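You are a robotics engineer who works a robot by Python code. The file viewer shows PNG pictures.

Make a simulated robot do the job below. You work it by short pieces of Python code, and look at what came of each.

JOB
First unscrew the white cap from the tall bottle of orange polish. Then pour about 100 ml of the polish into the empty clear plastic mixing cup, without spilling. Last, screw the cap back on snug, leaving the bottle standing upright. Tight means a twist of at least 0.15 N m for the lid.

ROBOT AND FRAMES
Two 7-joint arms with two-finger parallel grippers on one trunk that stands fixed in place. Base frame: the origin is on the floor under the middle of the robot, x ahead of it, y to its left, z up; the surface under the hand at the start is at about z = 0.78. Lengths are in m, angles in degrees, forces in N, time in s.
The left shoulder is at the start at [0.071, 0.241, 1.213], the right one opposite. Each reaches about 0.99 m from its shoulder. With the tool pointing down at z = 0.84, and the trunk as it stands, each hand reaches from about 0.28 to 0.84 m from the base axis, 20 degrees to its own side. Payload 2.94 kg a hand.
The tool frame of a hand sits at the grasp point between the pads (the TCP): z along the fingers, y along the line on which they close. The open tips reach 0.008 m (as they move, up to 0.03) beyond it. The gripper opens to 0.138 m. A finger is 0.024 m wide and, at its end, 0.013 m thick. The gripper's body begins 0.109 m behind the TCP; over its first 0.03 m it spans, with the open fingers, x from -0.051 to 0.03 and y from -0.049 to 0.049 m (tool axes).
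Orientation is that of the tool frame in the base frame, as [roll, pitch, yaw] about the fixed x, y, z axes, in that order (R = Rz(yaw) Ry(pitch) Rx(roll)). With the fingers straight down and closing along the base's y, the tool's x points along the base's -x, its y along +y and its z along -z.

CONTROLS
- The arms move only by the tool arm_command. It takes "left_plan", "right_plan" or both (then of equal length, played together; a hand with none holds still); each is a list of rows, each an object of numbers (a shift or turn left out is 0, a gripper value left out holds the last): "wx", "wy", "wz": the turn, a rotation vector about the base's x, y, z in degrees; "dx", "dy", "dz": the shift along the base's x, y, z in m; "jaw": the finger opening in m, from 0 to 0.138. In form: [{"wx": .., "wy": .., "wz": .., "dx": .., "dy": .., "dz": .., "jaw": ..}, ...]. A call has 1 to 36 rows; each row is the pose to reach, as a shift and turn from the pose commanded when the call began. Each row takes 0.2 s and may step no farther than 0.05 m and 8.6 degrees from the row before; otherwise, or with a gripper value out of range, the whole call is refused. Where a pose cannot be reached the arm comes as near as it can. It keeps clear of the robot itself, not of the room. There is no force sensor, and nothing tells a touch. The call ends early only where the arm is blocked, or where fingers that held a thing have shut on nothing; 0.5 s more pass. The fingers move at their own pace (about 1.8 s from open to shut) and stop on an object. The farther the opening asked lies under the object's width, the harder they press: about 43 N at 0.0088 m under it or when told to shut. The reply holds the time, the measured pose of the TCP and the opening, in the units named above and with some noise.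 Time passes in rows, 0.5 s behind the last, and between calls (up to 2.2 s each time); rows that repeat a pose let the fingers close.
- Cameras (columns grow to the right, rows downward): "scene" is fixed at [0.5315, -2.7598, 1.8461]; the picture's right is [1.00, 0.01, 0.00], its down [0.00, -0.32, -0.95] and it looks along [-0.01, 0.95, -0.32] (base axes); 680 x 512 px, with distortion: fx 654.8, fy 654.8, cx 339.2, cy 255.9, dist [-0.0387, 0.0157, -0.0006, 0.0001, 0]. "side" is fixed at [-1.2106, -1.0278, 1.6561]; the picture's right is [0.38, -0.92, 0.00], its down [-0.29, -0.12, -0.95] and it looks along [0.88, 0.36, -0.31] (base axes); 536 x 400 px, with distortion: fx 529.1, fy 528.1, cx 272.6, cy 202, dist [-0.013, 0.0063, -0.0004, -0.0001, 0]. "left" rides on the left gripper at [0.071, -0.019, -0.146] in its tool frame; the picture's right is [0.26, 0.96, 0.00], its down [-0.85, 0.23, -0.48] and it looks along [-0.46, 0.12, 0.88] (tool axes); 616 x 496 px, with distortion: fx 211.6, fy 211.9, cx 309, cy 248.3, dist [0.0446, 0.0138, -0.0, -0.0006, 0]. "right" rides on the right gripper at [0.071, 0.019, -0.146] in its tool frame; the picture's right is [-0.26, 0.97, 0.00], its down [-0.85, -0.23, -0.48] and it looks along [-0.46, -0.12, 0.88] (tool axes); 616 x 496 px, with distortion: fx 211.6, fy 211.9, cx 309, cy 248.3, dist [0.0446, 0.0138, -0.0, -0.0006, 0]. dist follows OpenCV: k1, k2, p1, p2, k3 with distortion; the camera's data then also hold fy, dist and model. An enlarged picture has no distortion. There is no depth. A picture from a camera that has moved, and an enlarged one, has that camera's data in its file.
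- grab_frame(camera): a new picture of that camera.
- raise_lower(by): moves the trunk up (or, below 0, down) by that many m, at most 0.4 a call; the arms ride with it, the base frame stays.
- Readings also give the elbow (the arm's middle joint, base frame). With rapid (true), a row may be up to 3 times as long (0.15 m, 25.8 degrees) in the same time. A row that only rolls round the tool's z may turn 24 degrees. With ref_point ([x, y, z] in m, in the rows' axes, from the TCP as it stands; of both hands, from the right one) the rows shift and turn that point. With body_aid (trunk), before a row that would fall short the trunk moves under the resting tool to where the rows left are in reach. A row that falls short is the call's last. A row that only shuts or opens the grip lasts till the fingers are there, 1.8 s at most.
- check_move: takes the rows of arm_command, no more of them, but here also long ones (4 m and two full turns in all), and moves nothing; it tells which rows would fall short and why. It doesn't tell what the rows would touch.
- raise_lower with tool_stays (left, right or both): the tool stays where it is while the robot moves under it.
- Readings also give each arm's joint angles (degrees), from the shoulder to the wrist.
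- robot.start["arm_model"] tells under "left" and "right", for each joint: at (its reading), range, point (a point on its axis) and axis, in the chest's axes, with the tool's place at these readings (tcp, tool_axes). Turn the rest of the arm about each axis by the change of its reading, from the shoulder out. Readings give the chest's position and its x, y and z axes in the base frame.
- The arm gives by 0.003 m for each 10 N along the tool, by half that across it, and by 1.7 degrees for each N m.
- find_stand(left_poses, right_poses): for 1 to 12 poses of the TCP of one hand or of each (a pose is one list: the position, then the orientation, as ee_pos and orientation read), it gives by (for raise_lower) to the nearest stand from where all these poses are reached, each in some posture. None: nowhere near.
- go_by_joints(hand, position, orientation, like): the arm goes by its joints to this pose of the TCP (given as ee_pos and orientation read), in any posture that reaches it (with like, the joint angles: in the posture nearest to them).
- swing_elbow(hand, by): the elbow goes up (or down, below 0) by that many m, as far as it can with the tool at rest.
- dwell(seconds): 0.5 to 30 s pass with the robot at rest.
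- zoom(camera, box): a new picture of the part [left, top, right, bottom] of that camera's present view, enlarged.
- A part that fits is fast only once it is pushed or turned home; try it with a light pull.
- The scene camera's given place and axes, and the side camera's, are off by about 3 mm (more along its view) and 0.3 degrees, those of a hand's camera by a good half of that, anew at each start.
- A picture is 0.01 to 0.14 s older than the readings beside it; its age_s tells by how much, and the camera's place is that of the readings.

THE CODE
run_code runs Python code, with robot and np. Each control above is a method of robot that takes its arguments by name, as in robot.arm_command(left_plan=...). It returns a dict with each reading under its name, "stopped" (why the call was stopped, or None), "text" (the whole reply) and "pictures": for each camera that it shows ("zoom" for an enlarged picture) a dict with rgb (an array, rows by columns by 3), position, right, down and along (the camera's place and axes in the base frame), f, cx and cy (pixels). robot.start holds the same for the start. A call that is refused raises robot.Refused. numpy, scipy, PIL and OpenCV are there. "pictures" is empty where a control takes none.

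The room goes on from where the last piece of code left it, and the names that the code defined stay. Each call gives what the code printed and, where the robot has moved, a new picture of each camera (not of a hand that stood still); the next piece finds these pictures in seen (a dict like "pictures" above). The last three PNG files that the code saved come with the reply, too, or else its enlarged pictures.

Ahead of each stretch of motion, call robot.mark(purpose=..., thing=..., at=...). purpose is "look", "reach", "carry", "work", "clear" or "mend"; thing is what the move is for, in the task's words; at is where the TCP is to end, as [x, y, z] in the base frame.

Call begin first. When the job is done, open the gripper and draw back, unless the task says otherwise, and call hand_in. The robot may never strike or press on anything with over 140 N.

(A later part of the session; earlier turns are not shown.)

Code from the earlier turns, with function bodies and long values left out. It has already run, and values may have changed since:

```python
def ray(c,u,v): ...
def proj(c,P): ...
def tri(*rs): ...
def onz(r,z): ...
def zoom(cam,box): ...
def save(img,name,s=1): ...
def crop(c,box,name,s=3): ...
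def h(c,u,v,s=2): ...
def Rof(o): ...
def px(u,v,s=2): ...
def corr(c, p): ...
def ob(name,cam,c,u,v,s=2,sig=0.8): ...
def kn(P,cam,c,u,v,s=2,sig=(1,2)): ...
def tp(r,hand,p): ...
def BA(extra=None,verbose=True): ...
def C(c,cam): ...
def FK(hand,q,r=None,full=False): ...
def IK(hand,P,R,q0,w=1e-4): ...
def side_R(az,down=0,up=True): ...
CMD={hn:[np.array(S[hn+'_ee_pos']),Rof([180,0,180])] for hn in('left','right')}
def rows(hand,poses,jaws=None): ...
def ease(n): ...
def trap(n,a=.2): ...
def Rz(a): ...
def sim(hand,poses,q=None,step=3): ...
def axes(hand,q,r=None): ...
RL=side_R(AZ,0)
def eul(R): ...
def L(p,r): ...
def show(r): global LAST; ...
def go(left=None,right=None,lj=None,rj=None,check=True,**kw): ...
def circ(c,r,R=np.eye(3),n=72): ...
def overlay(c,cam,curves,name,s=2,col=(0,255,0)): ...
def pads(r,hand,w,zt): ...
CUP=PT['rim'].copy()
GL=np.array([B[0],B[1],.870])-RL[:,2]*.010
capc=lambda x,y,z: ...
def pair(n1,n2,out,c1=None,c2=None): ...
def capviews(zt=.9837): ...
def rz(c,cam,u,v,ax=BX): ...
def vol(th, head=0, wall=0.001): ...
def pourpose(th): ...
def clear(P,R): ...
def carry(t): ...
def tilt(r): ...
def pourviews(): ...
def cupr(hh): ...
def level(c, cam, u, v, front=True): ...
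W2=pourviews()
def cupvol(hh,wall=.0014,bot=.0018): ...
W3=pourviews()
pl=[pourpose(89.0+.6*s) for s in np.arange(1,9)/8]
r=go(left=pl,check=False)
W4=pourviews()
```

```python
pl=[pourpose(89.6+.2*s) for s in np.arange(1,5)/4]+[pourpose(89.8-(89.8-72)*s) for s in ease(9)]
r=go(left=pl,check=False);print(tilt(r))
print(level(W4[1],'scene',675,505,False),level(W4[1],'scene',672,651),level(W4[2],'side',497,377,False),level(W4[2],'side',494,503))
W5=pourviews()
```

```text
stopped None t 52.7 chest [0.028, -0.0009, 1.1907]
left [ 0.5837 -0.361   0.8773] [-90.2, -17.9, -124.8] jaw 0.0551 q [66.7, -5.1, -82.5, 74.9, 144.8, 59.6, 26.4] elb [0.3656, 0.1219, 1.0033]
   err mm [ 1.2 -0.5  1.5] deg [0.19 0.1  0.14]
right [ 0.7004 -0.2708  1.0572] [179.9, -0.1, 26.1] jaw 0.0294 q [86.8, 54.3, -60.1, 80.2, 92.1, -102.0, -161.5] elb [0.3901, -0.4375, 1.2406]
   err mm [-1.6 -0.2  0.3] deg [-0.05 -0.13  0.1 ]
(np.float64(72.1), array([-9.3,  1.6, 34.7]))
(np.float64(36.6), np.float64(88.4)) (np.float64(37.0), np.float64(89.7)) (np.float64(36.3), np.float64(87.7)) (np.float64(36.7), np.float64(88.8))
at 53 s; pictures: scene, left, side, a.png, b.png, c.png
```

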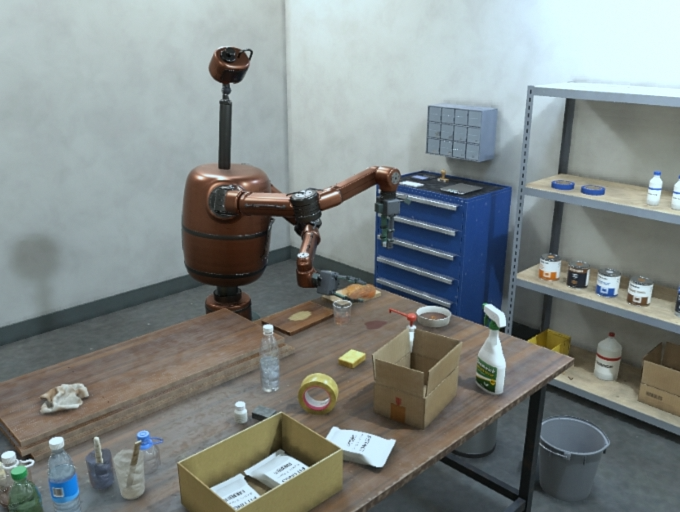

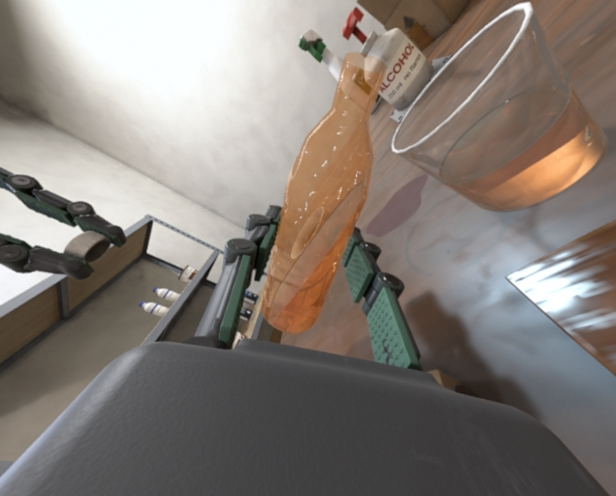

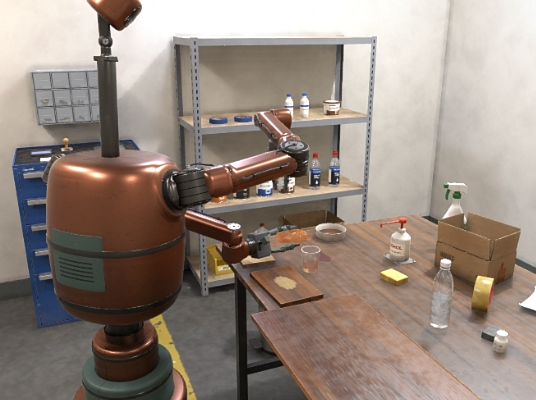

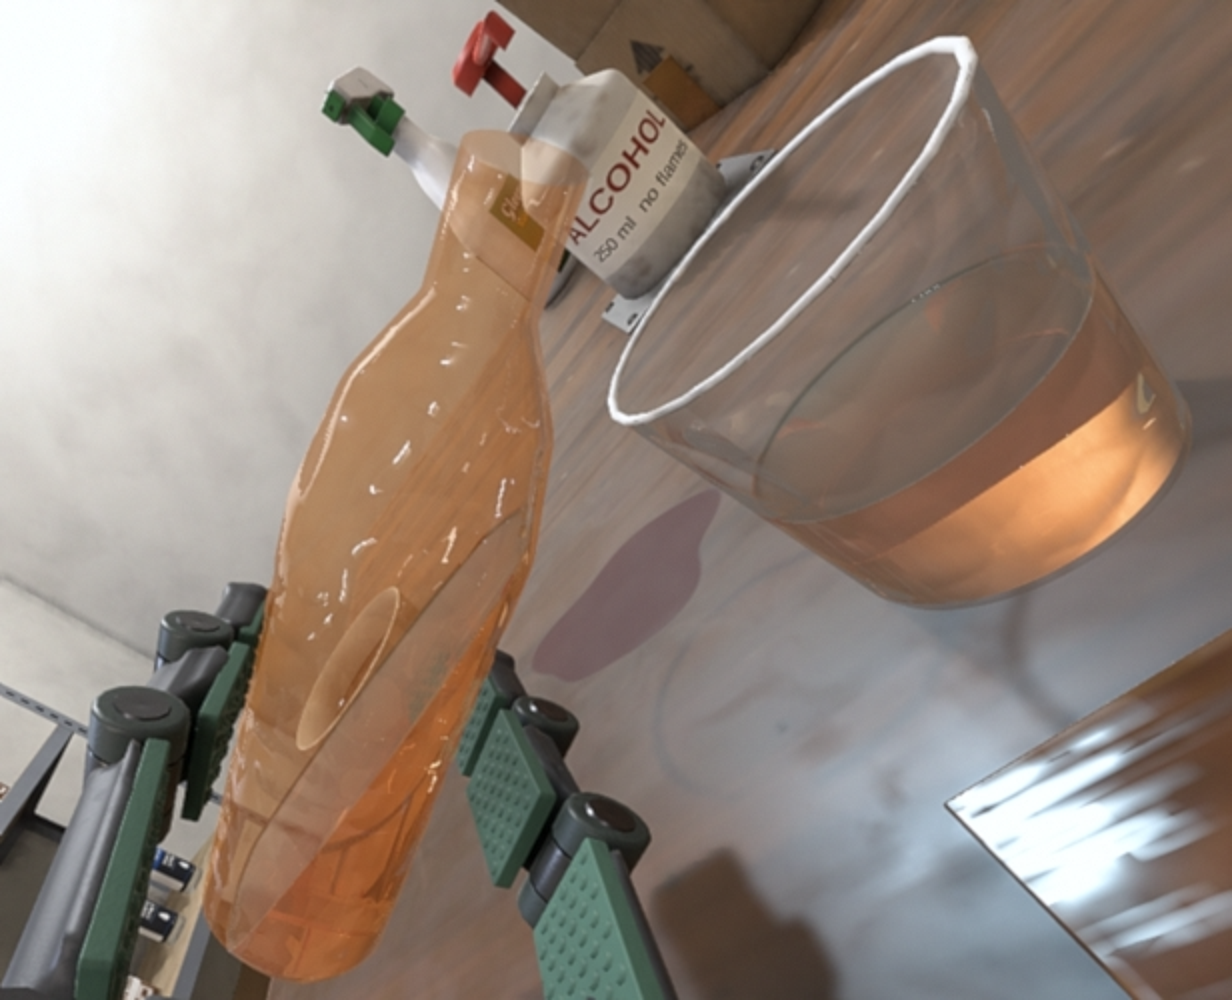

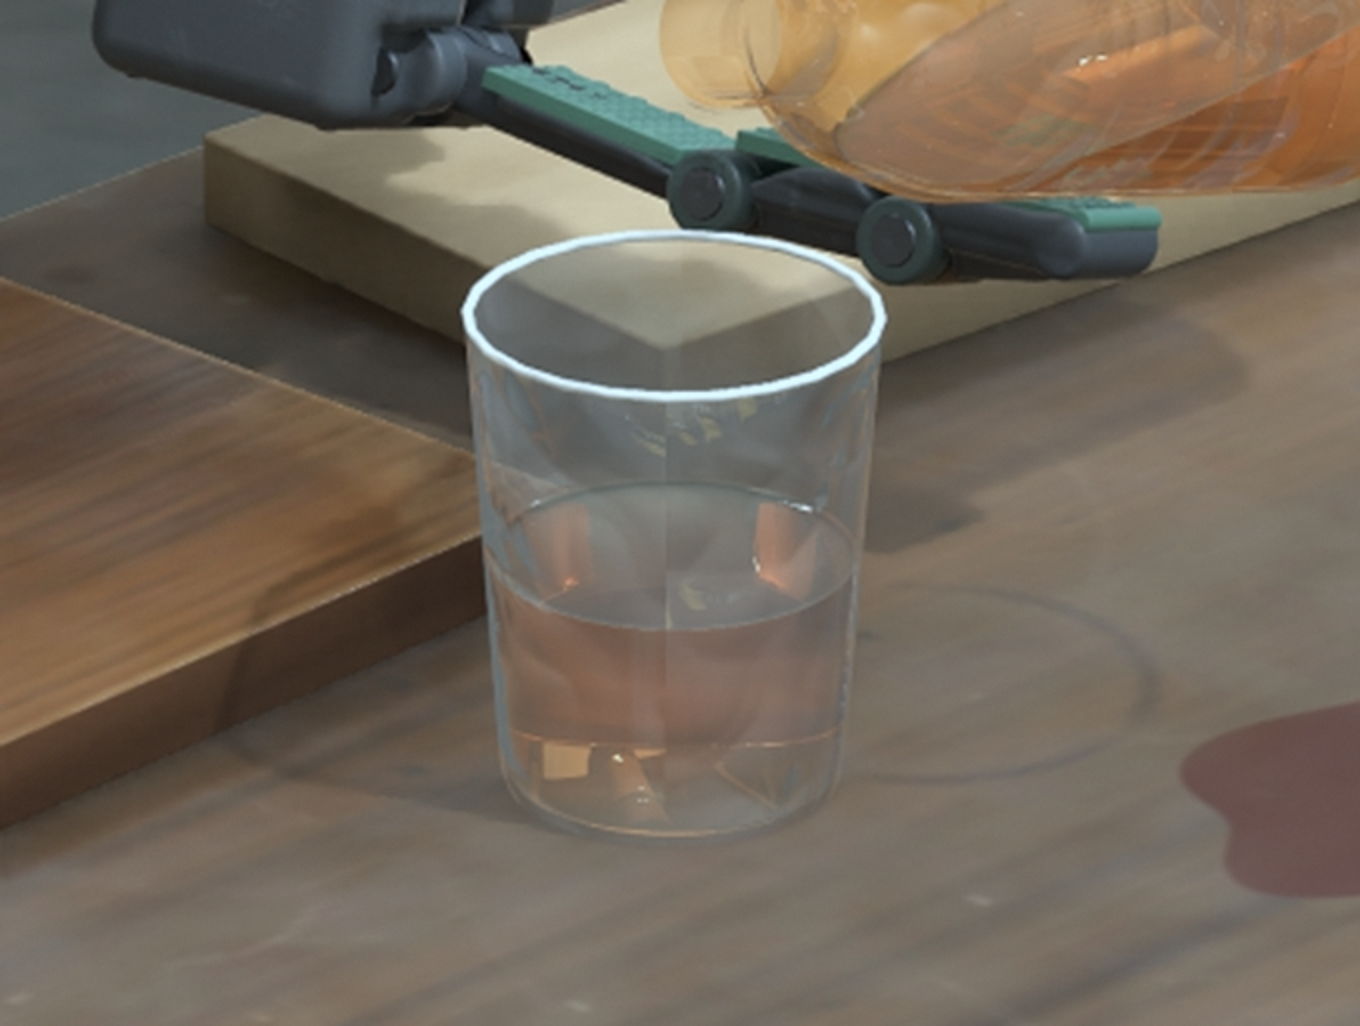

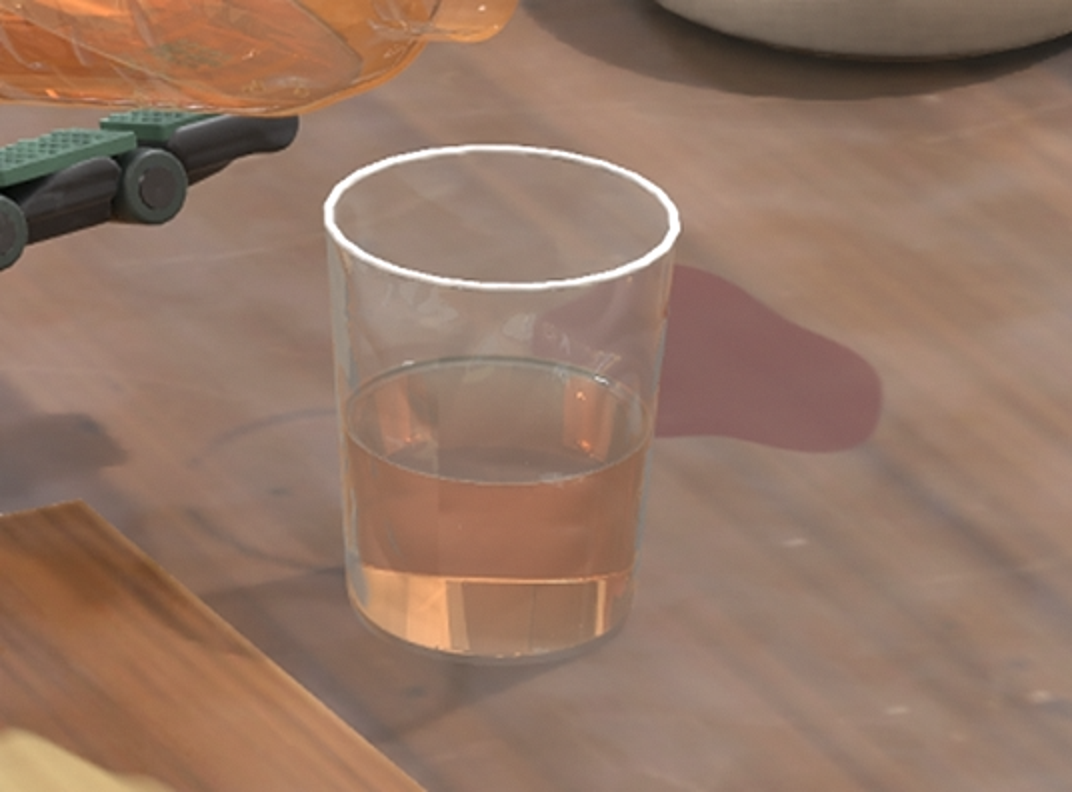

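```python
lv=[level(W5[1],'scene',675,482,False),level(W5[1],'scene',672,630),level(W5[2],'side',497,356,False),level(W5[2],'side',494,484)];print(lv)
assert 96<np.mean([x[1] for x in lv])<106
PE2=CMD['left'][0].copy()
def back(t):
    t=1-t
    sm=lambda x:(lambda y:y*y*(3-2*y))(np.clip(x,0,1))
    s=sm((t-.14)/.76);th=72*sm((t-.16)/.84)
    P=GL+(PE2-GL)*s
    P[2]=GL[2]+.020*sm(t/.28)+(PE2[2]-GL[2]-.020)*sm((t-.55)/.45)
    return P,RL@Rz(th)
n=26
plb=[back(t) for t in np.arange(1,n+1)/n]
cl=np.array([clear(*p) for p in plb]);print(cl.min(0),cl[:,1].round(3))
assert cl[:,0].min()>.012 and cl[:,2].min()>.812
robot.mark(purpose='carry',thing='bottle of orange polish',at=[float(x) for x in GL])
r=go(left=plb)
N1=zoom('left',[290,0,450,130]);N3=zoom('right',[255,170,365,270]);N4=zoom('scene',[355,250,420,314]);N5=zoom('side',[255,192,310,252])
save(N1['rgb'],'a.png',2);save(N3['rgb'],'b.png',2);save(N4['rgb'],'c.png',2)
```

```text
[(np.float64(40.7), np.float64(100.0)), (np.float64(41.0), np.float64(100.9)), (np.float64(40.8), np.float64(100.3)), (np.float64(40.9), np.float64(100.8))]
[0.01478759 0.78       0.81343602] [0.823 0.822 0.821 0.82  0.818 0.816 0.814 0.812 0.81  0.808 0.805 0.802
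 0.8   0.799 0.798 0.798 0.798 0.798 0.799 0.798 0.795 0.791 0.787 0.784
 0.781 0.78 ]
stopped None t 58.2 chest [0.0281, -0.0008, 1.1906]
left [ 0.6922 -0.2647  0.8705] [-102.3, -89.7, -112.8] jaw 0.0551 q [51.0, 4.0, -57.7, 75.2, 137.0, 32.7, 82.8] elb [0.3342, 0.2024, 0.9377]
   err mm [0.5 0.1 0.5] deg [ 0.28 -0.12 -0.1 ]
right [ 0.7005 -0.2708  1.0571] [179.9, -0.1, 26.1] jaw 0.0294 q [86.8, 54.3, -60.1, 80.2, 92.1, -102.0, -161.5] elb [0.3901, -0.4375, 1.2406]
   err mm [-1.5 -0.2  0.2] deg [-0.05 -0.13  0.1 ]
at 58 s; pictures: scene, left, side, a.png, b.png, c.png
```

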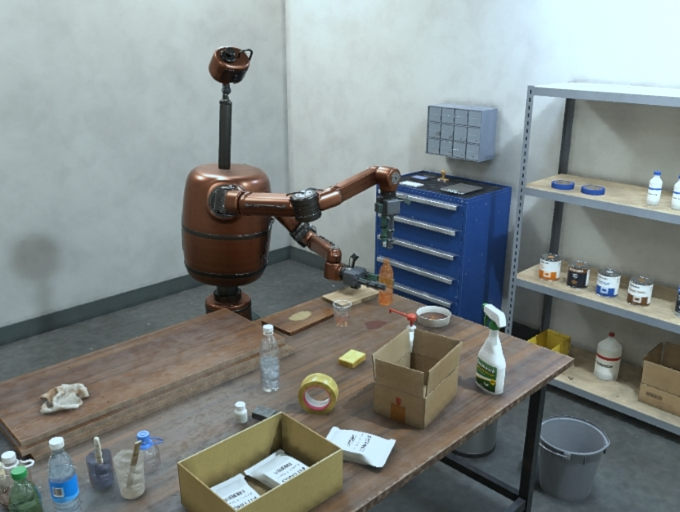

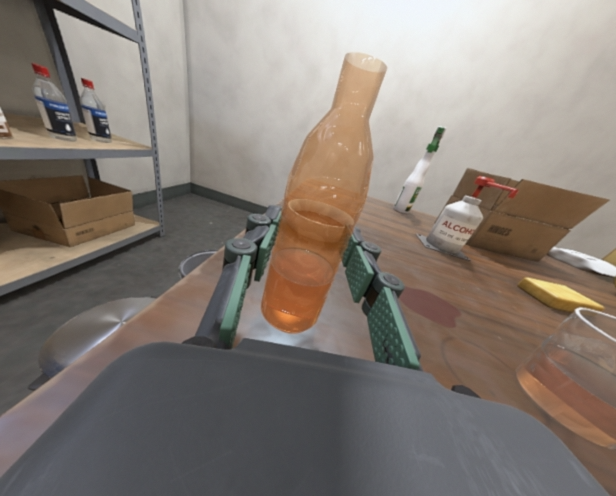

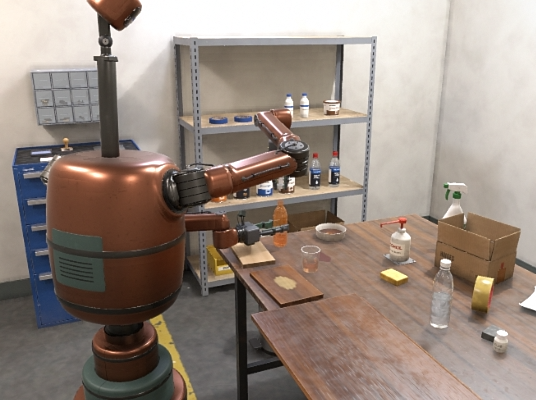

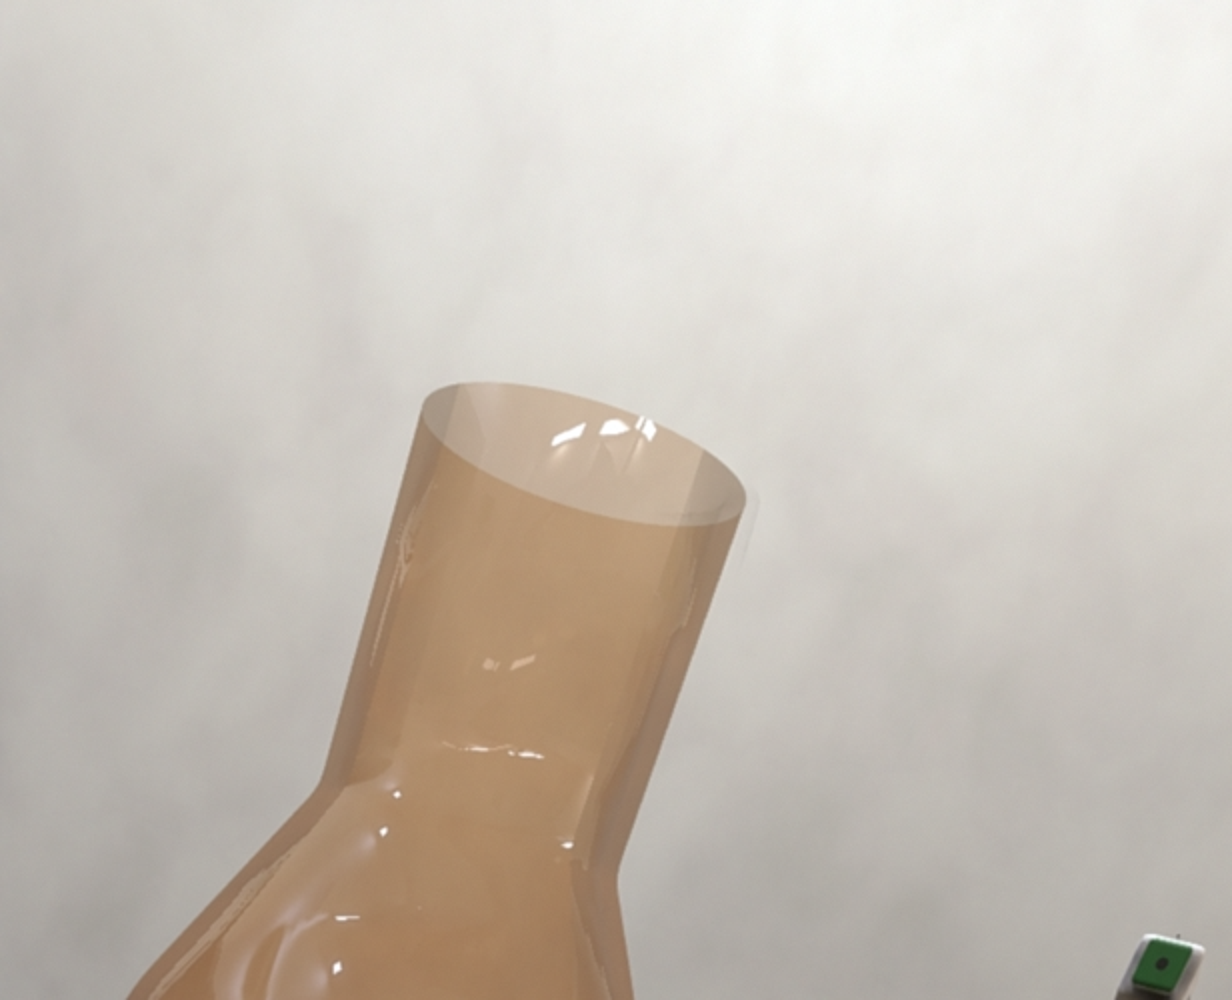

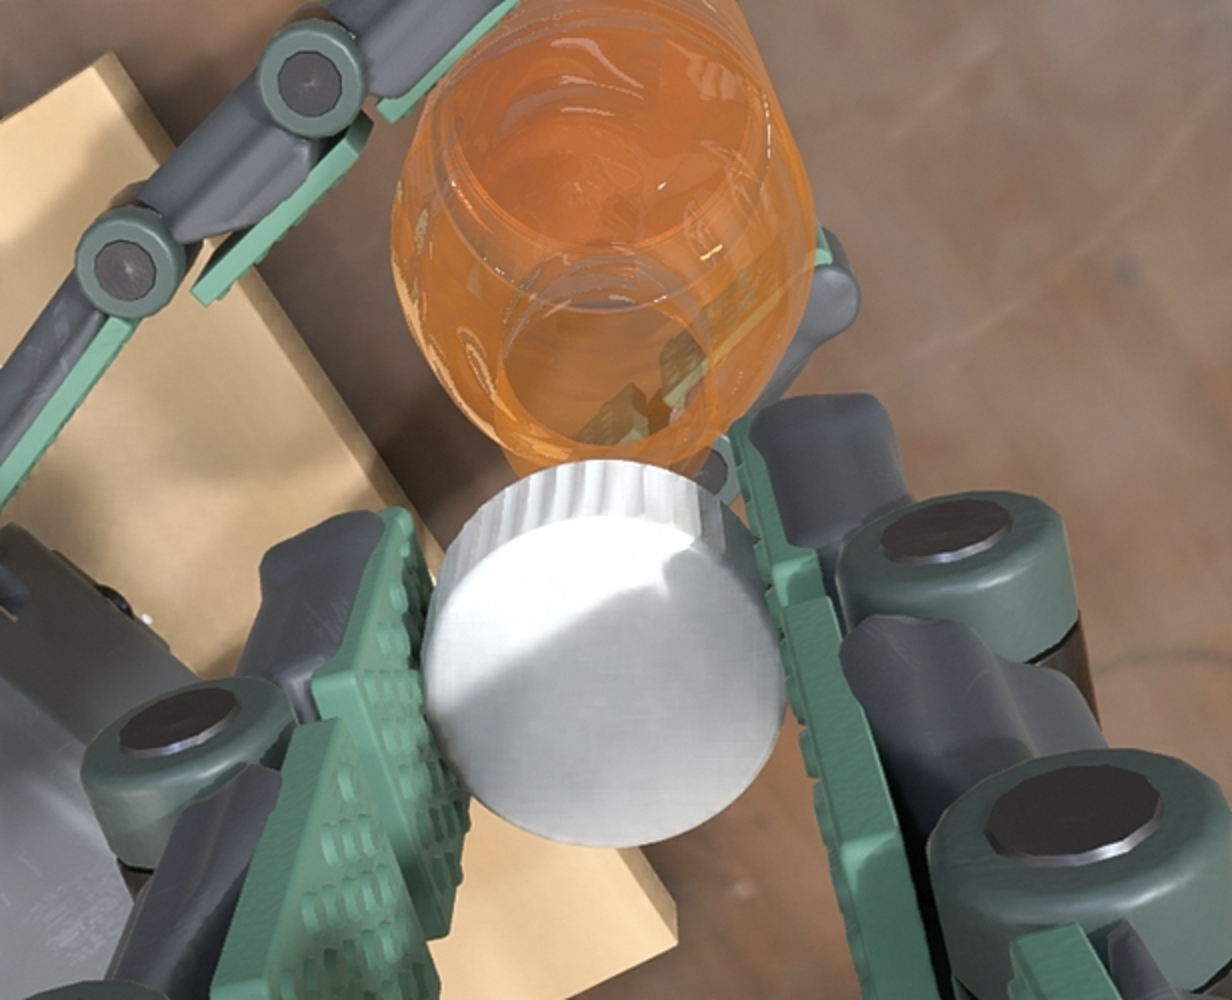

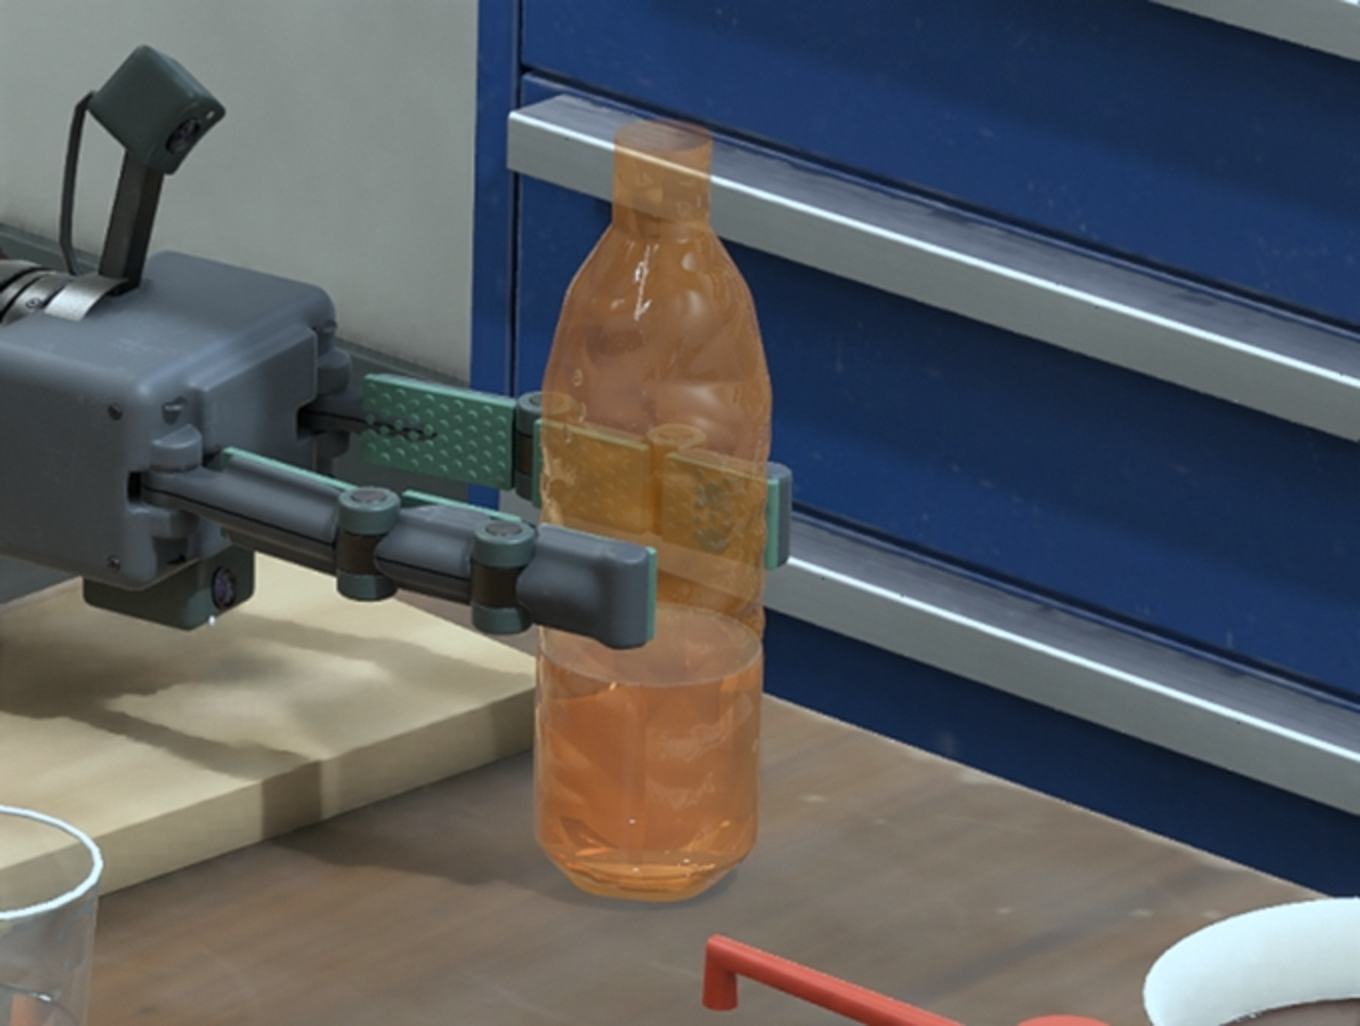

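```python
P0,R0=CMD['right'];tgt=np.array([.7016,-.2706,1.0075])
pr=[(P0+(tgt-P0)*s,Rz(6*s)@R0) for s in ease(7)]
robot.mark(purpose='carry',thing='white cap',at=[.7016,-.2706,.996])
r=go(right=pr)
V4=capviews()
```

```text
stopped None t 60.0 chest [0.0281, -0.0009, 1.1904]
left [ 0.6922 -0.2647  0.8704] [-109.0, -89.7, -106.2] jaw 0.0551 q [51.0, 4.0, -57.6, 75.2, 137.1, 32.7, 82.7] elb [0.3345, 0.2033, 0.9365]
   err mm [0.5 0.1 0.4] deg [ 0.29 -0.08 -0.2 ]
right [ 0.699  -0.2698  1.0077] [-179.8, 0.1, 32.1] jaw 0.0294 q [83.4, 54.3, -62.3, 82.0, 90.6, -97.6, -167.0] elb [0.3857, -0.4468, 1.22]
   err mm [-2.6  0.8  0.2] deg [0.12 0.19 0.1 ]
at 60 s; pictures: scene, right, left, side, a.png, b.png, c.png
```

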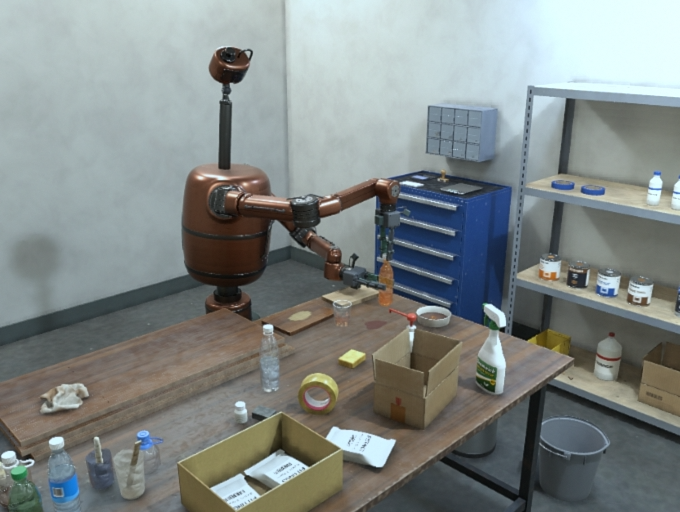

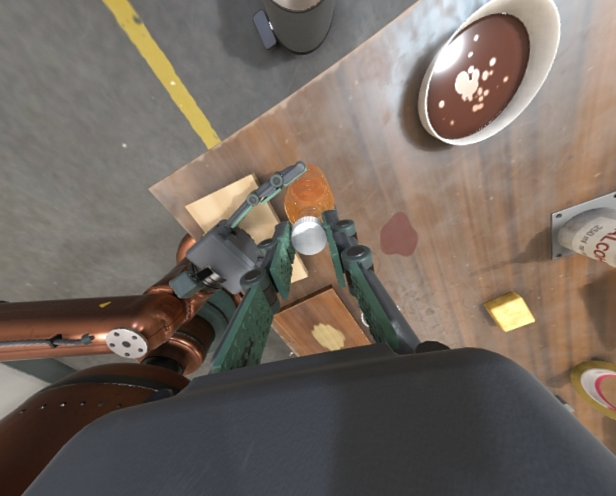

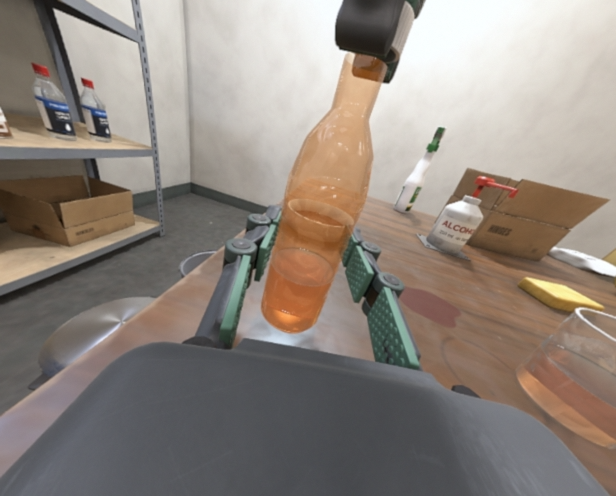

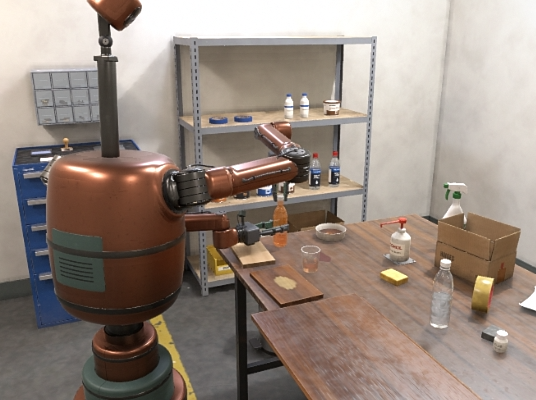

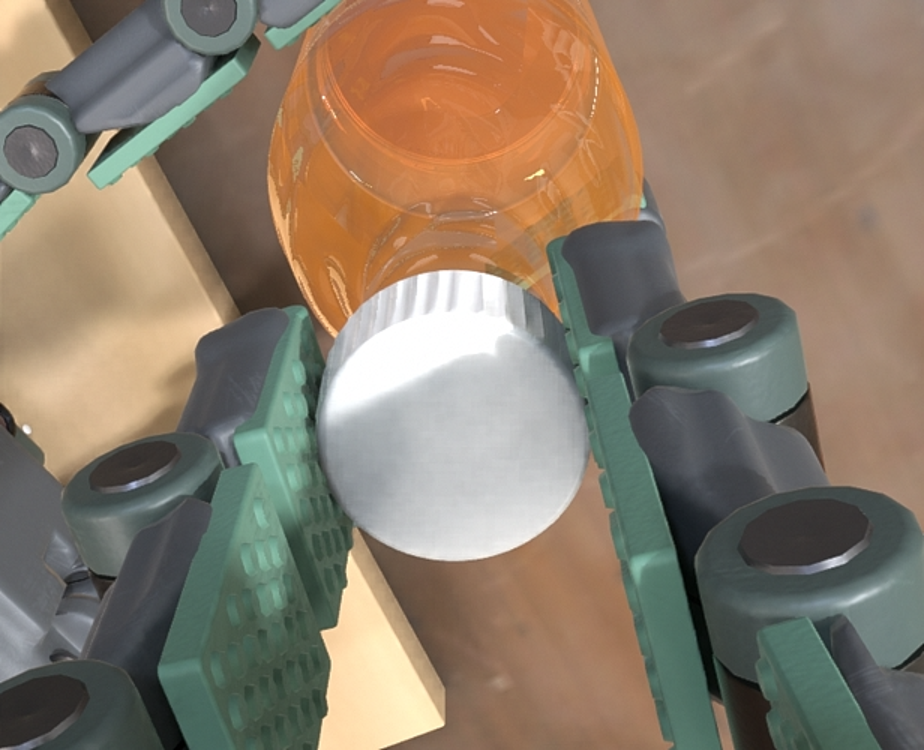

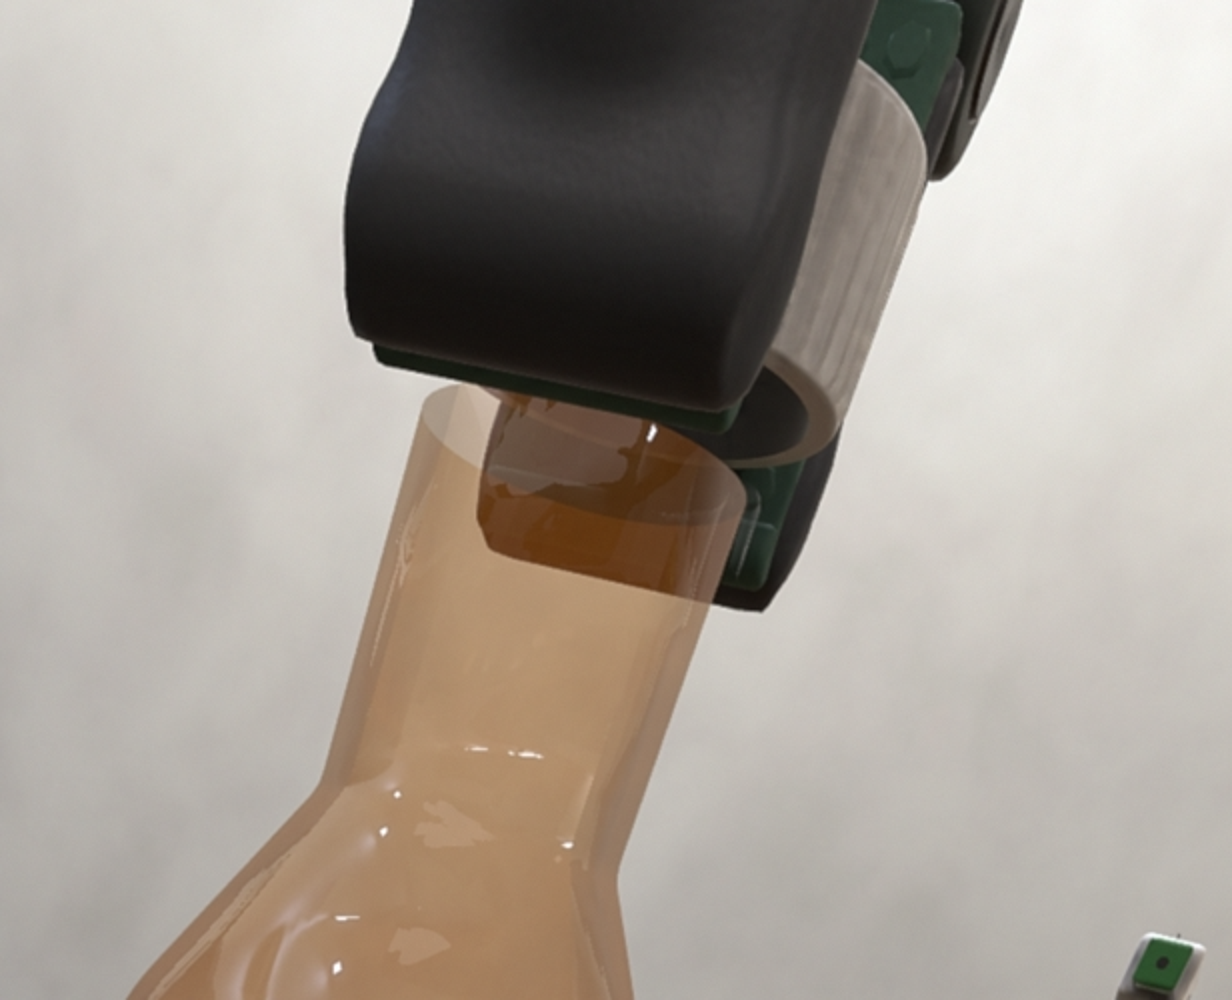

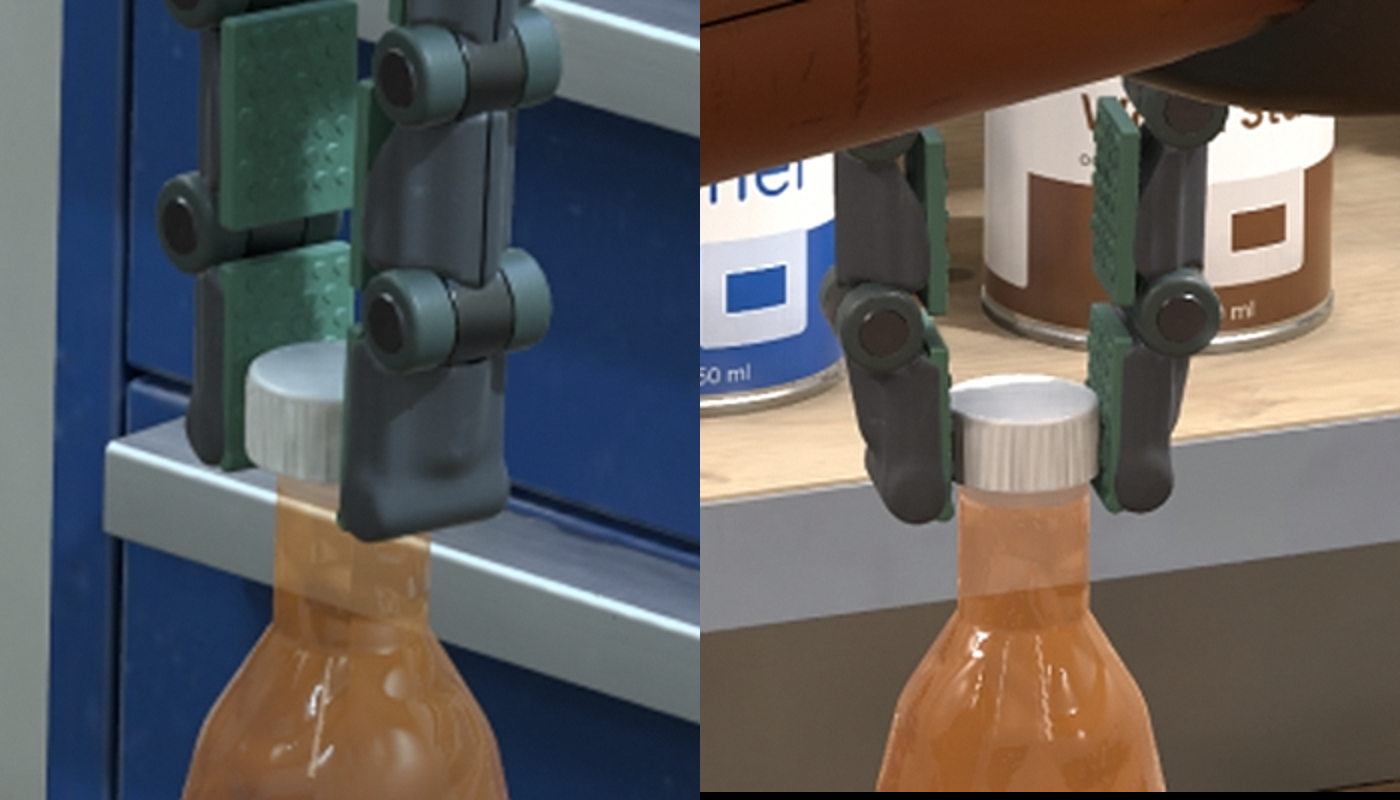

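```python
P0,R0=CMD['right']
pr=[(np.array([.7030,-.2701,1.0072]),R0),(np.array([.7036,-.2699,1.0062]),R0)]+[(np.array([.7036,-.2699,z]),R0) for z in (1.004,1.001,.998,.9955,.9942)]
robot.mark(purpose='carry',thing='white cap',at=[float(x) for x in pr[-1][0]])
r=go(right=pr)
V5=capviews()
```

```text
stopped None t 61.7 chest [0.028, -0.0008, 1.1904]
left [ 0.6922 -0.2643  0.87  ] [-161.3, -89.9, -53.8] jaw 0.0551 q [50.9, 3.9, -57.6, 75.2, 137.1, 32.8, 82.8] elb [0.3338, 0.2018, 0.936]
   err mm [0.5 0.5 0. ] deg [ 0.08  0.06 -0.1 ]
right [ 0.7011 -0.2716  0.995 ] [-179.7, 0.1, 32.2] jaw 0.0294 q [82.5, 53.6, -62.5, 81.4, 89.9, -96.6, -167.4] elb [0.3898, -0.4431, 1.2135]
   err mm [-2.5 -1.7  0.8] deg [0.2  0.24 0.2 ]
at 62 s; pictures: scene, right, left, side, a.png, b.png, c.png
```

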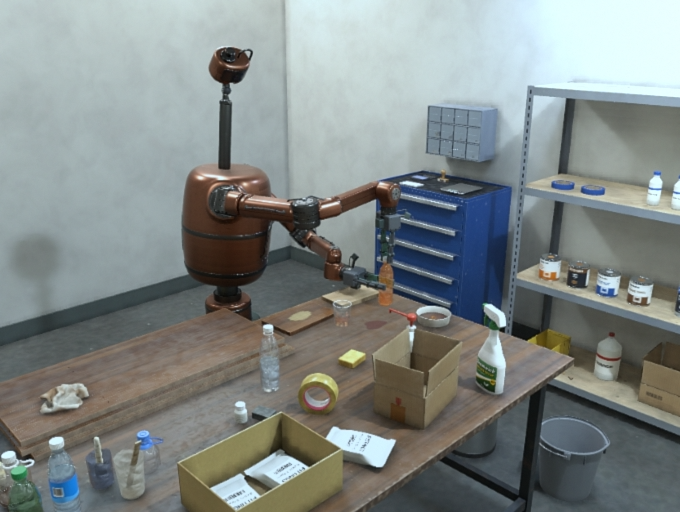

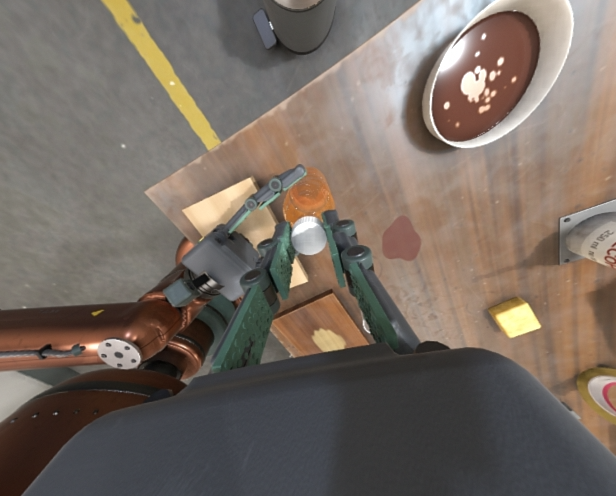

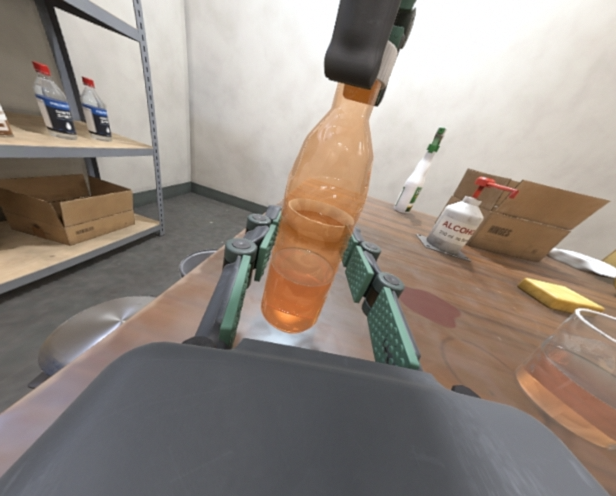

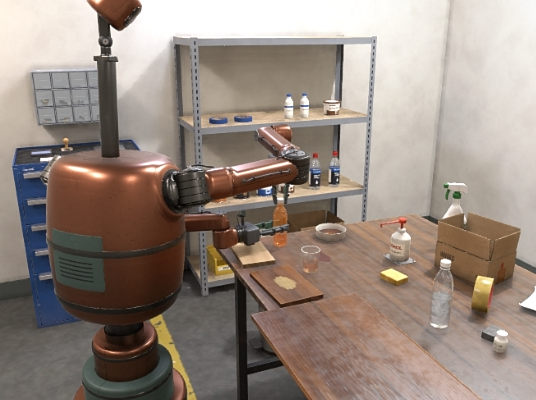

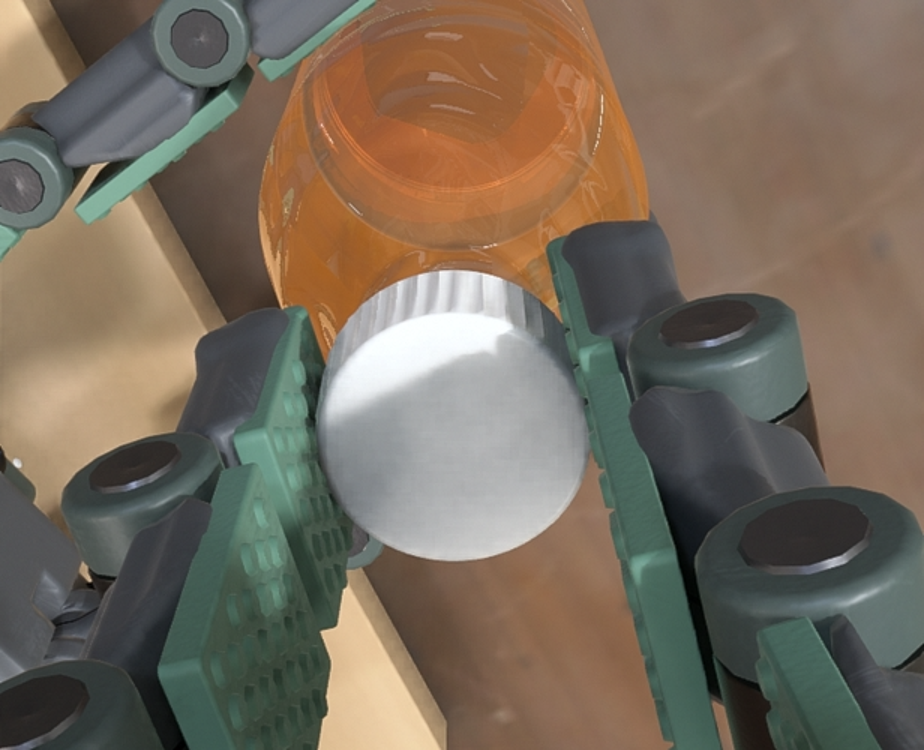

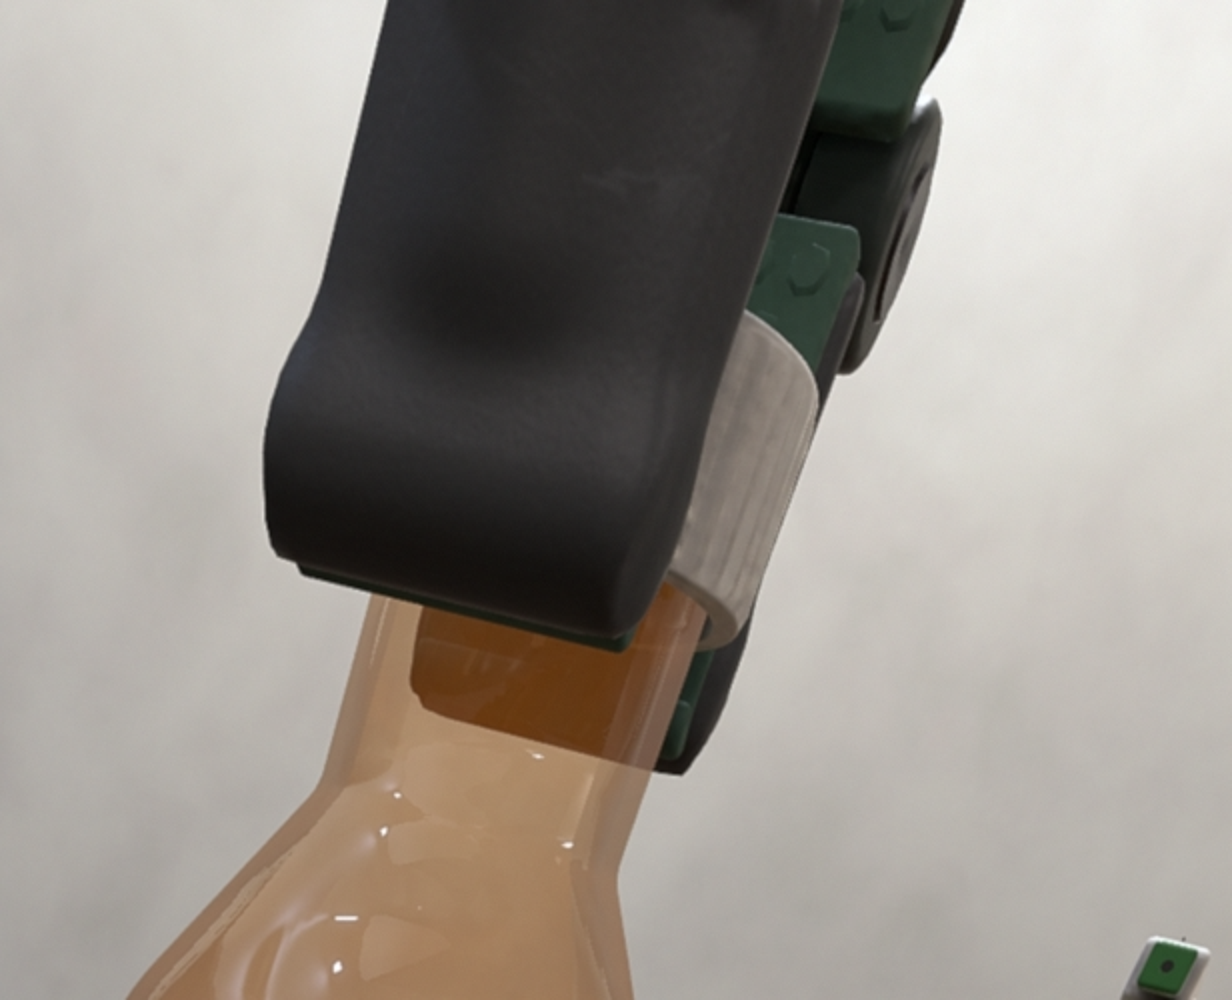

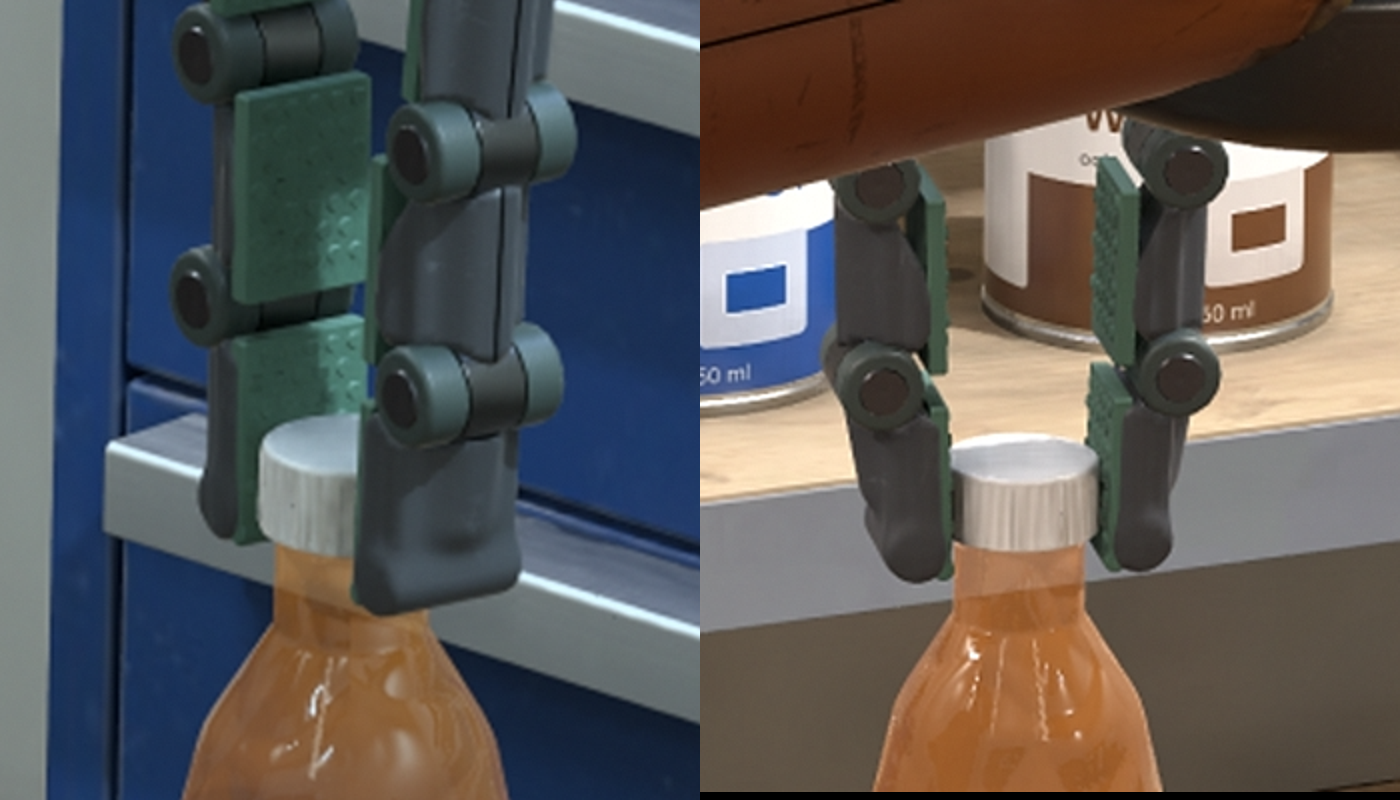

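```python
K0=zoom('right',[283,208,335,258])
SC0=[CMD['right'][0].copy(),CMD['right'][1].copy()]
tgt=np.array([.7027,-.2699,.9914]);n=22
pr=[(SC0[0]+(tgt-SC0[0])*s,Rz(-290*s)@SC0[1]) for s in trap(n,.22)]
robot.mark(purpose='work',thing='white cap',at=[float(x) for x in tgt])
r=go(right=pr,rj=[.024]*n)
V6=capviews();K1=zoom('right',[283,208,335,258])
save(np.concatenate([K0['rgb'],K1['rgb']],1),'a.png',1.3)
```

```text
stopped None t 66.8 chest [0.0281, -0.0008, 1.191]
left [ 0.6915 -0.2641  0.87  ] [78.5, -89.5, 65.4] jaw 0.0551 q [50.7, 4.4, -57.5, 75.4, 136.8, 31.4, 83.6] elb [0.3342, 0.2052, 0.9386]
   err mm [-0.2  0.7  0. ] deg [-0.46  0.2  -1.1 ]
right [ 0.7    -0.2712  0.9922] [-179.9, 0.0, 103.3] jaw 0.0294 q [81.6, 53.5, -61.6, 81.9, 89.0, -97.0, 121.7] elb [0.3893, -0.4445, 1.2092]
   err mm [-2.7 -1.3  0.8] deg [-0.02  0.1   1.3 ]
at 67 s; pictures: scene, right, left, side, b.png, c.png, a.png
```

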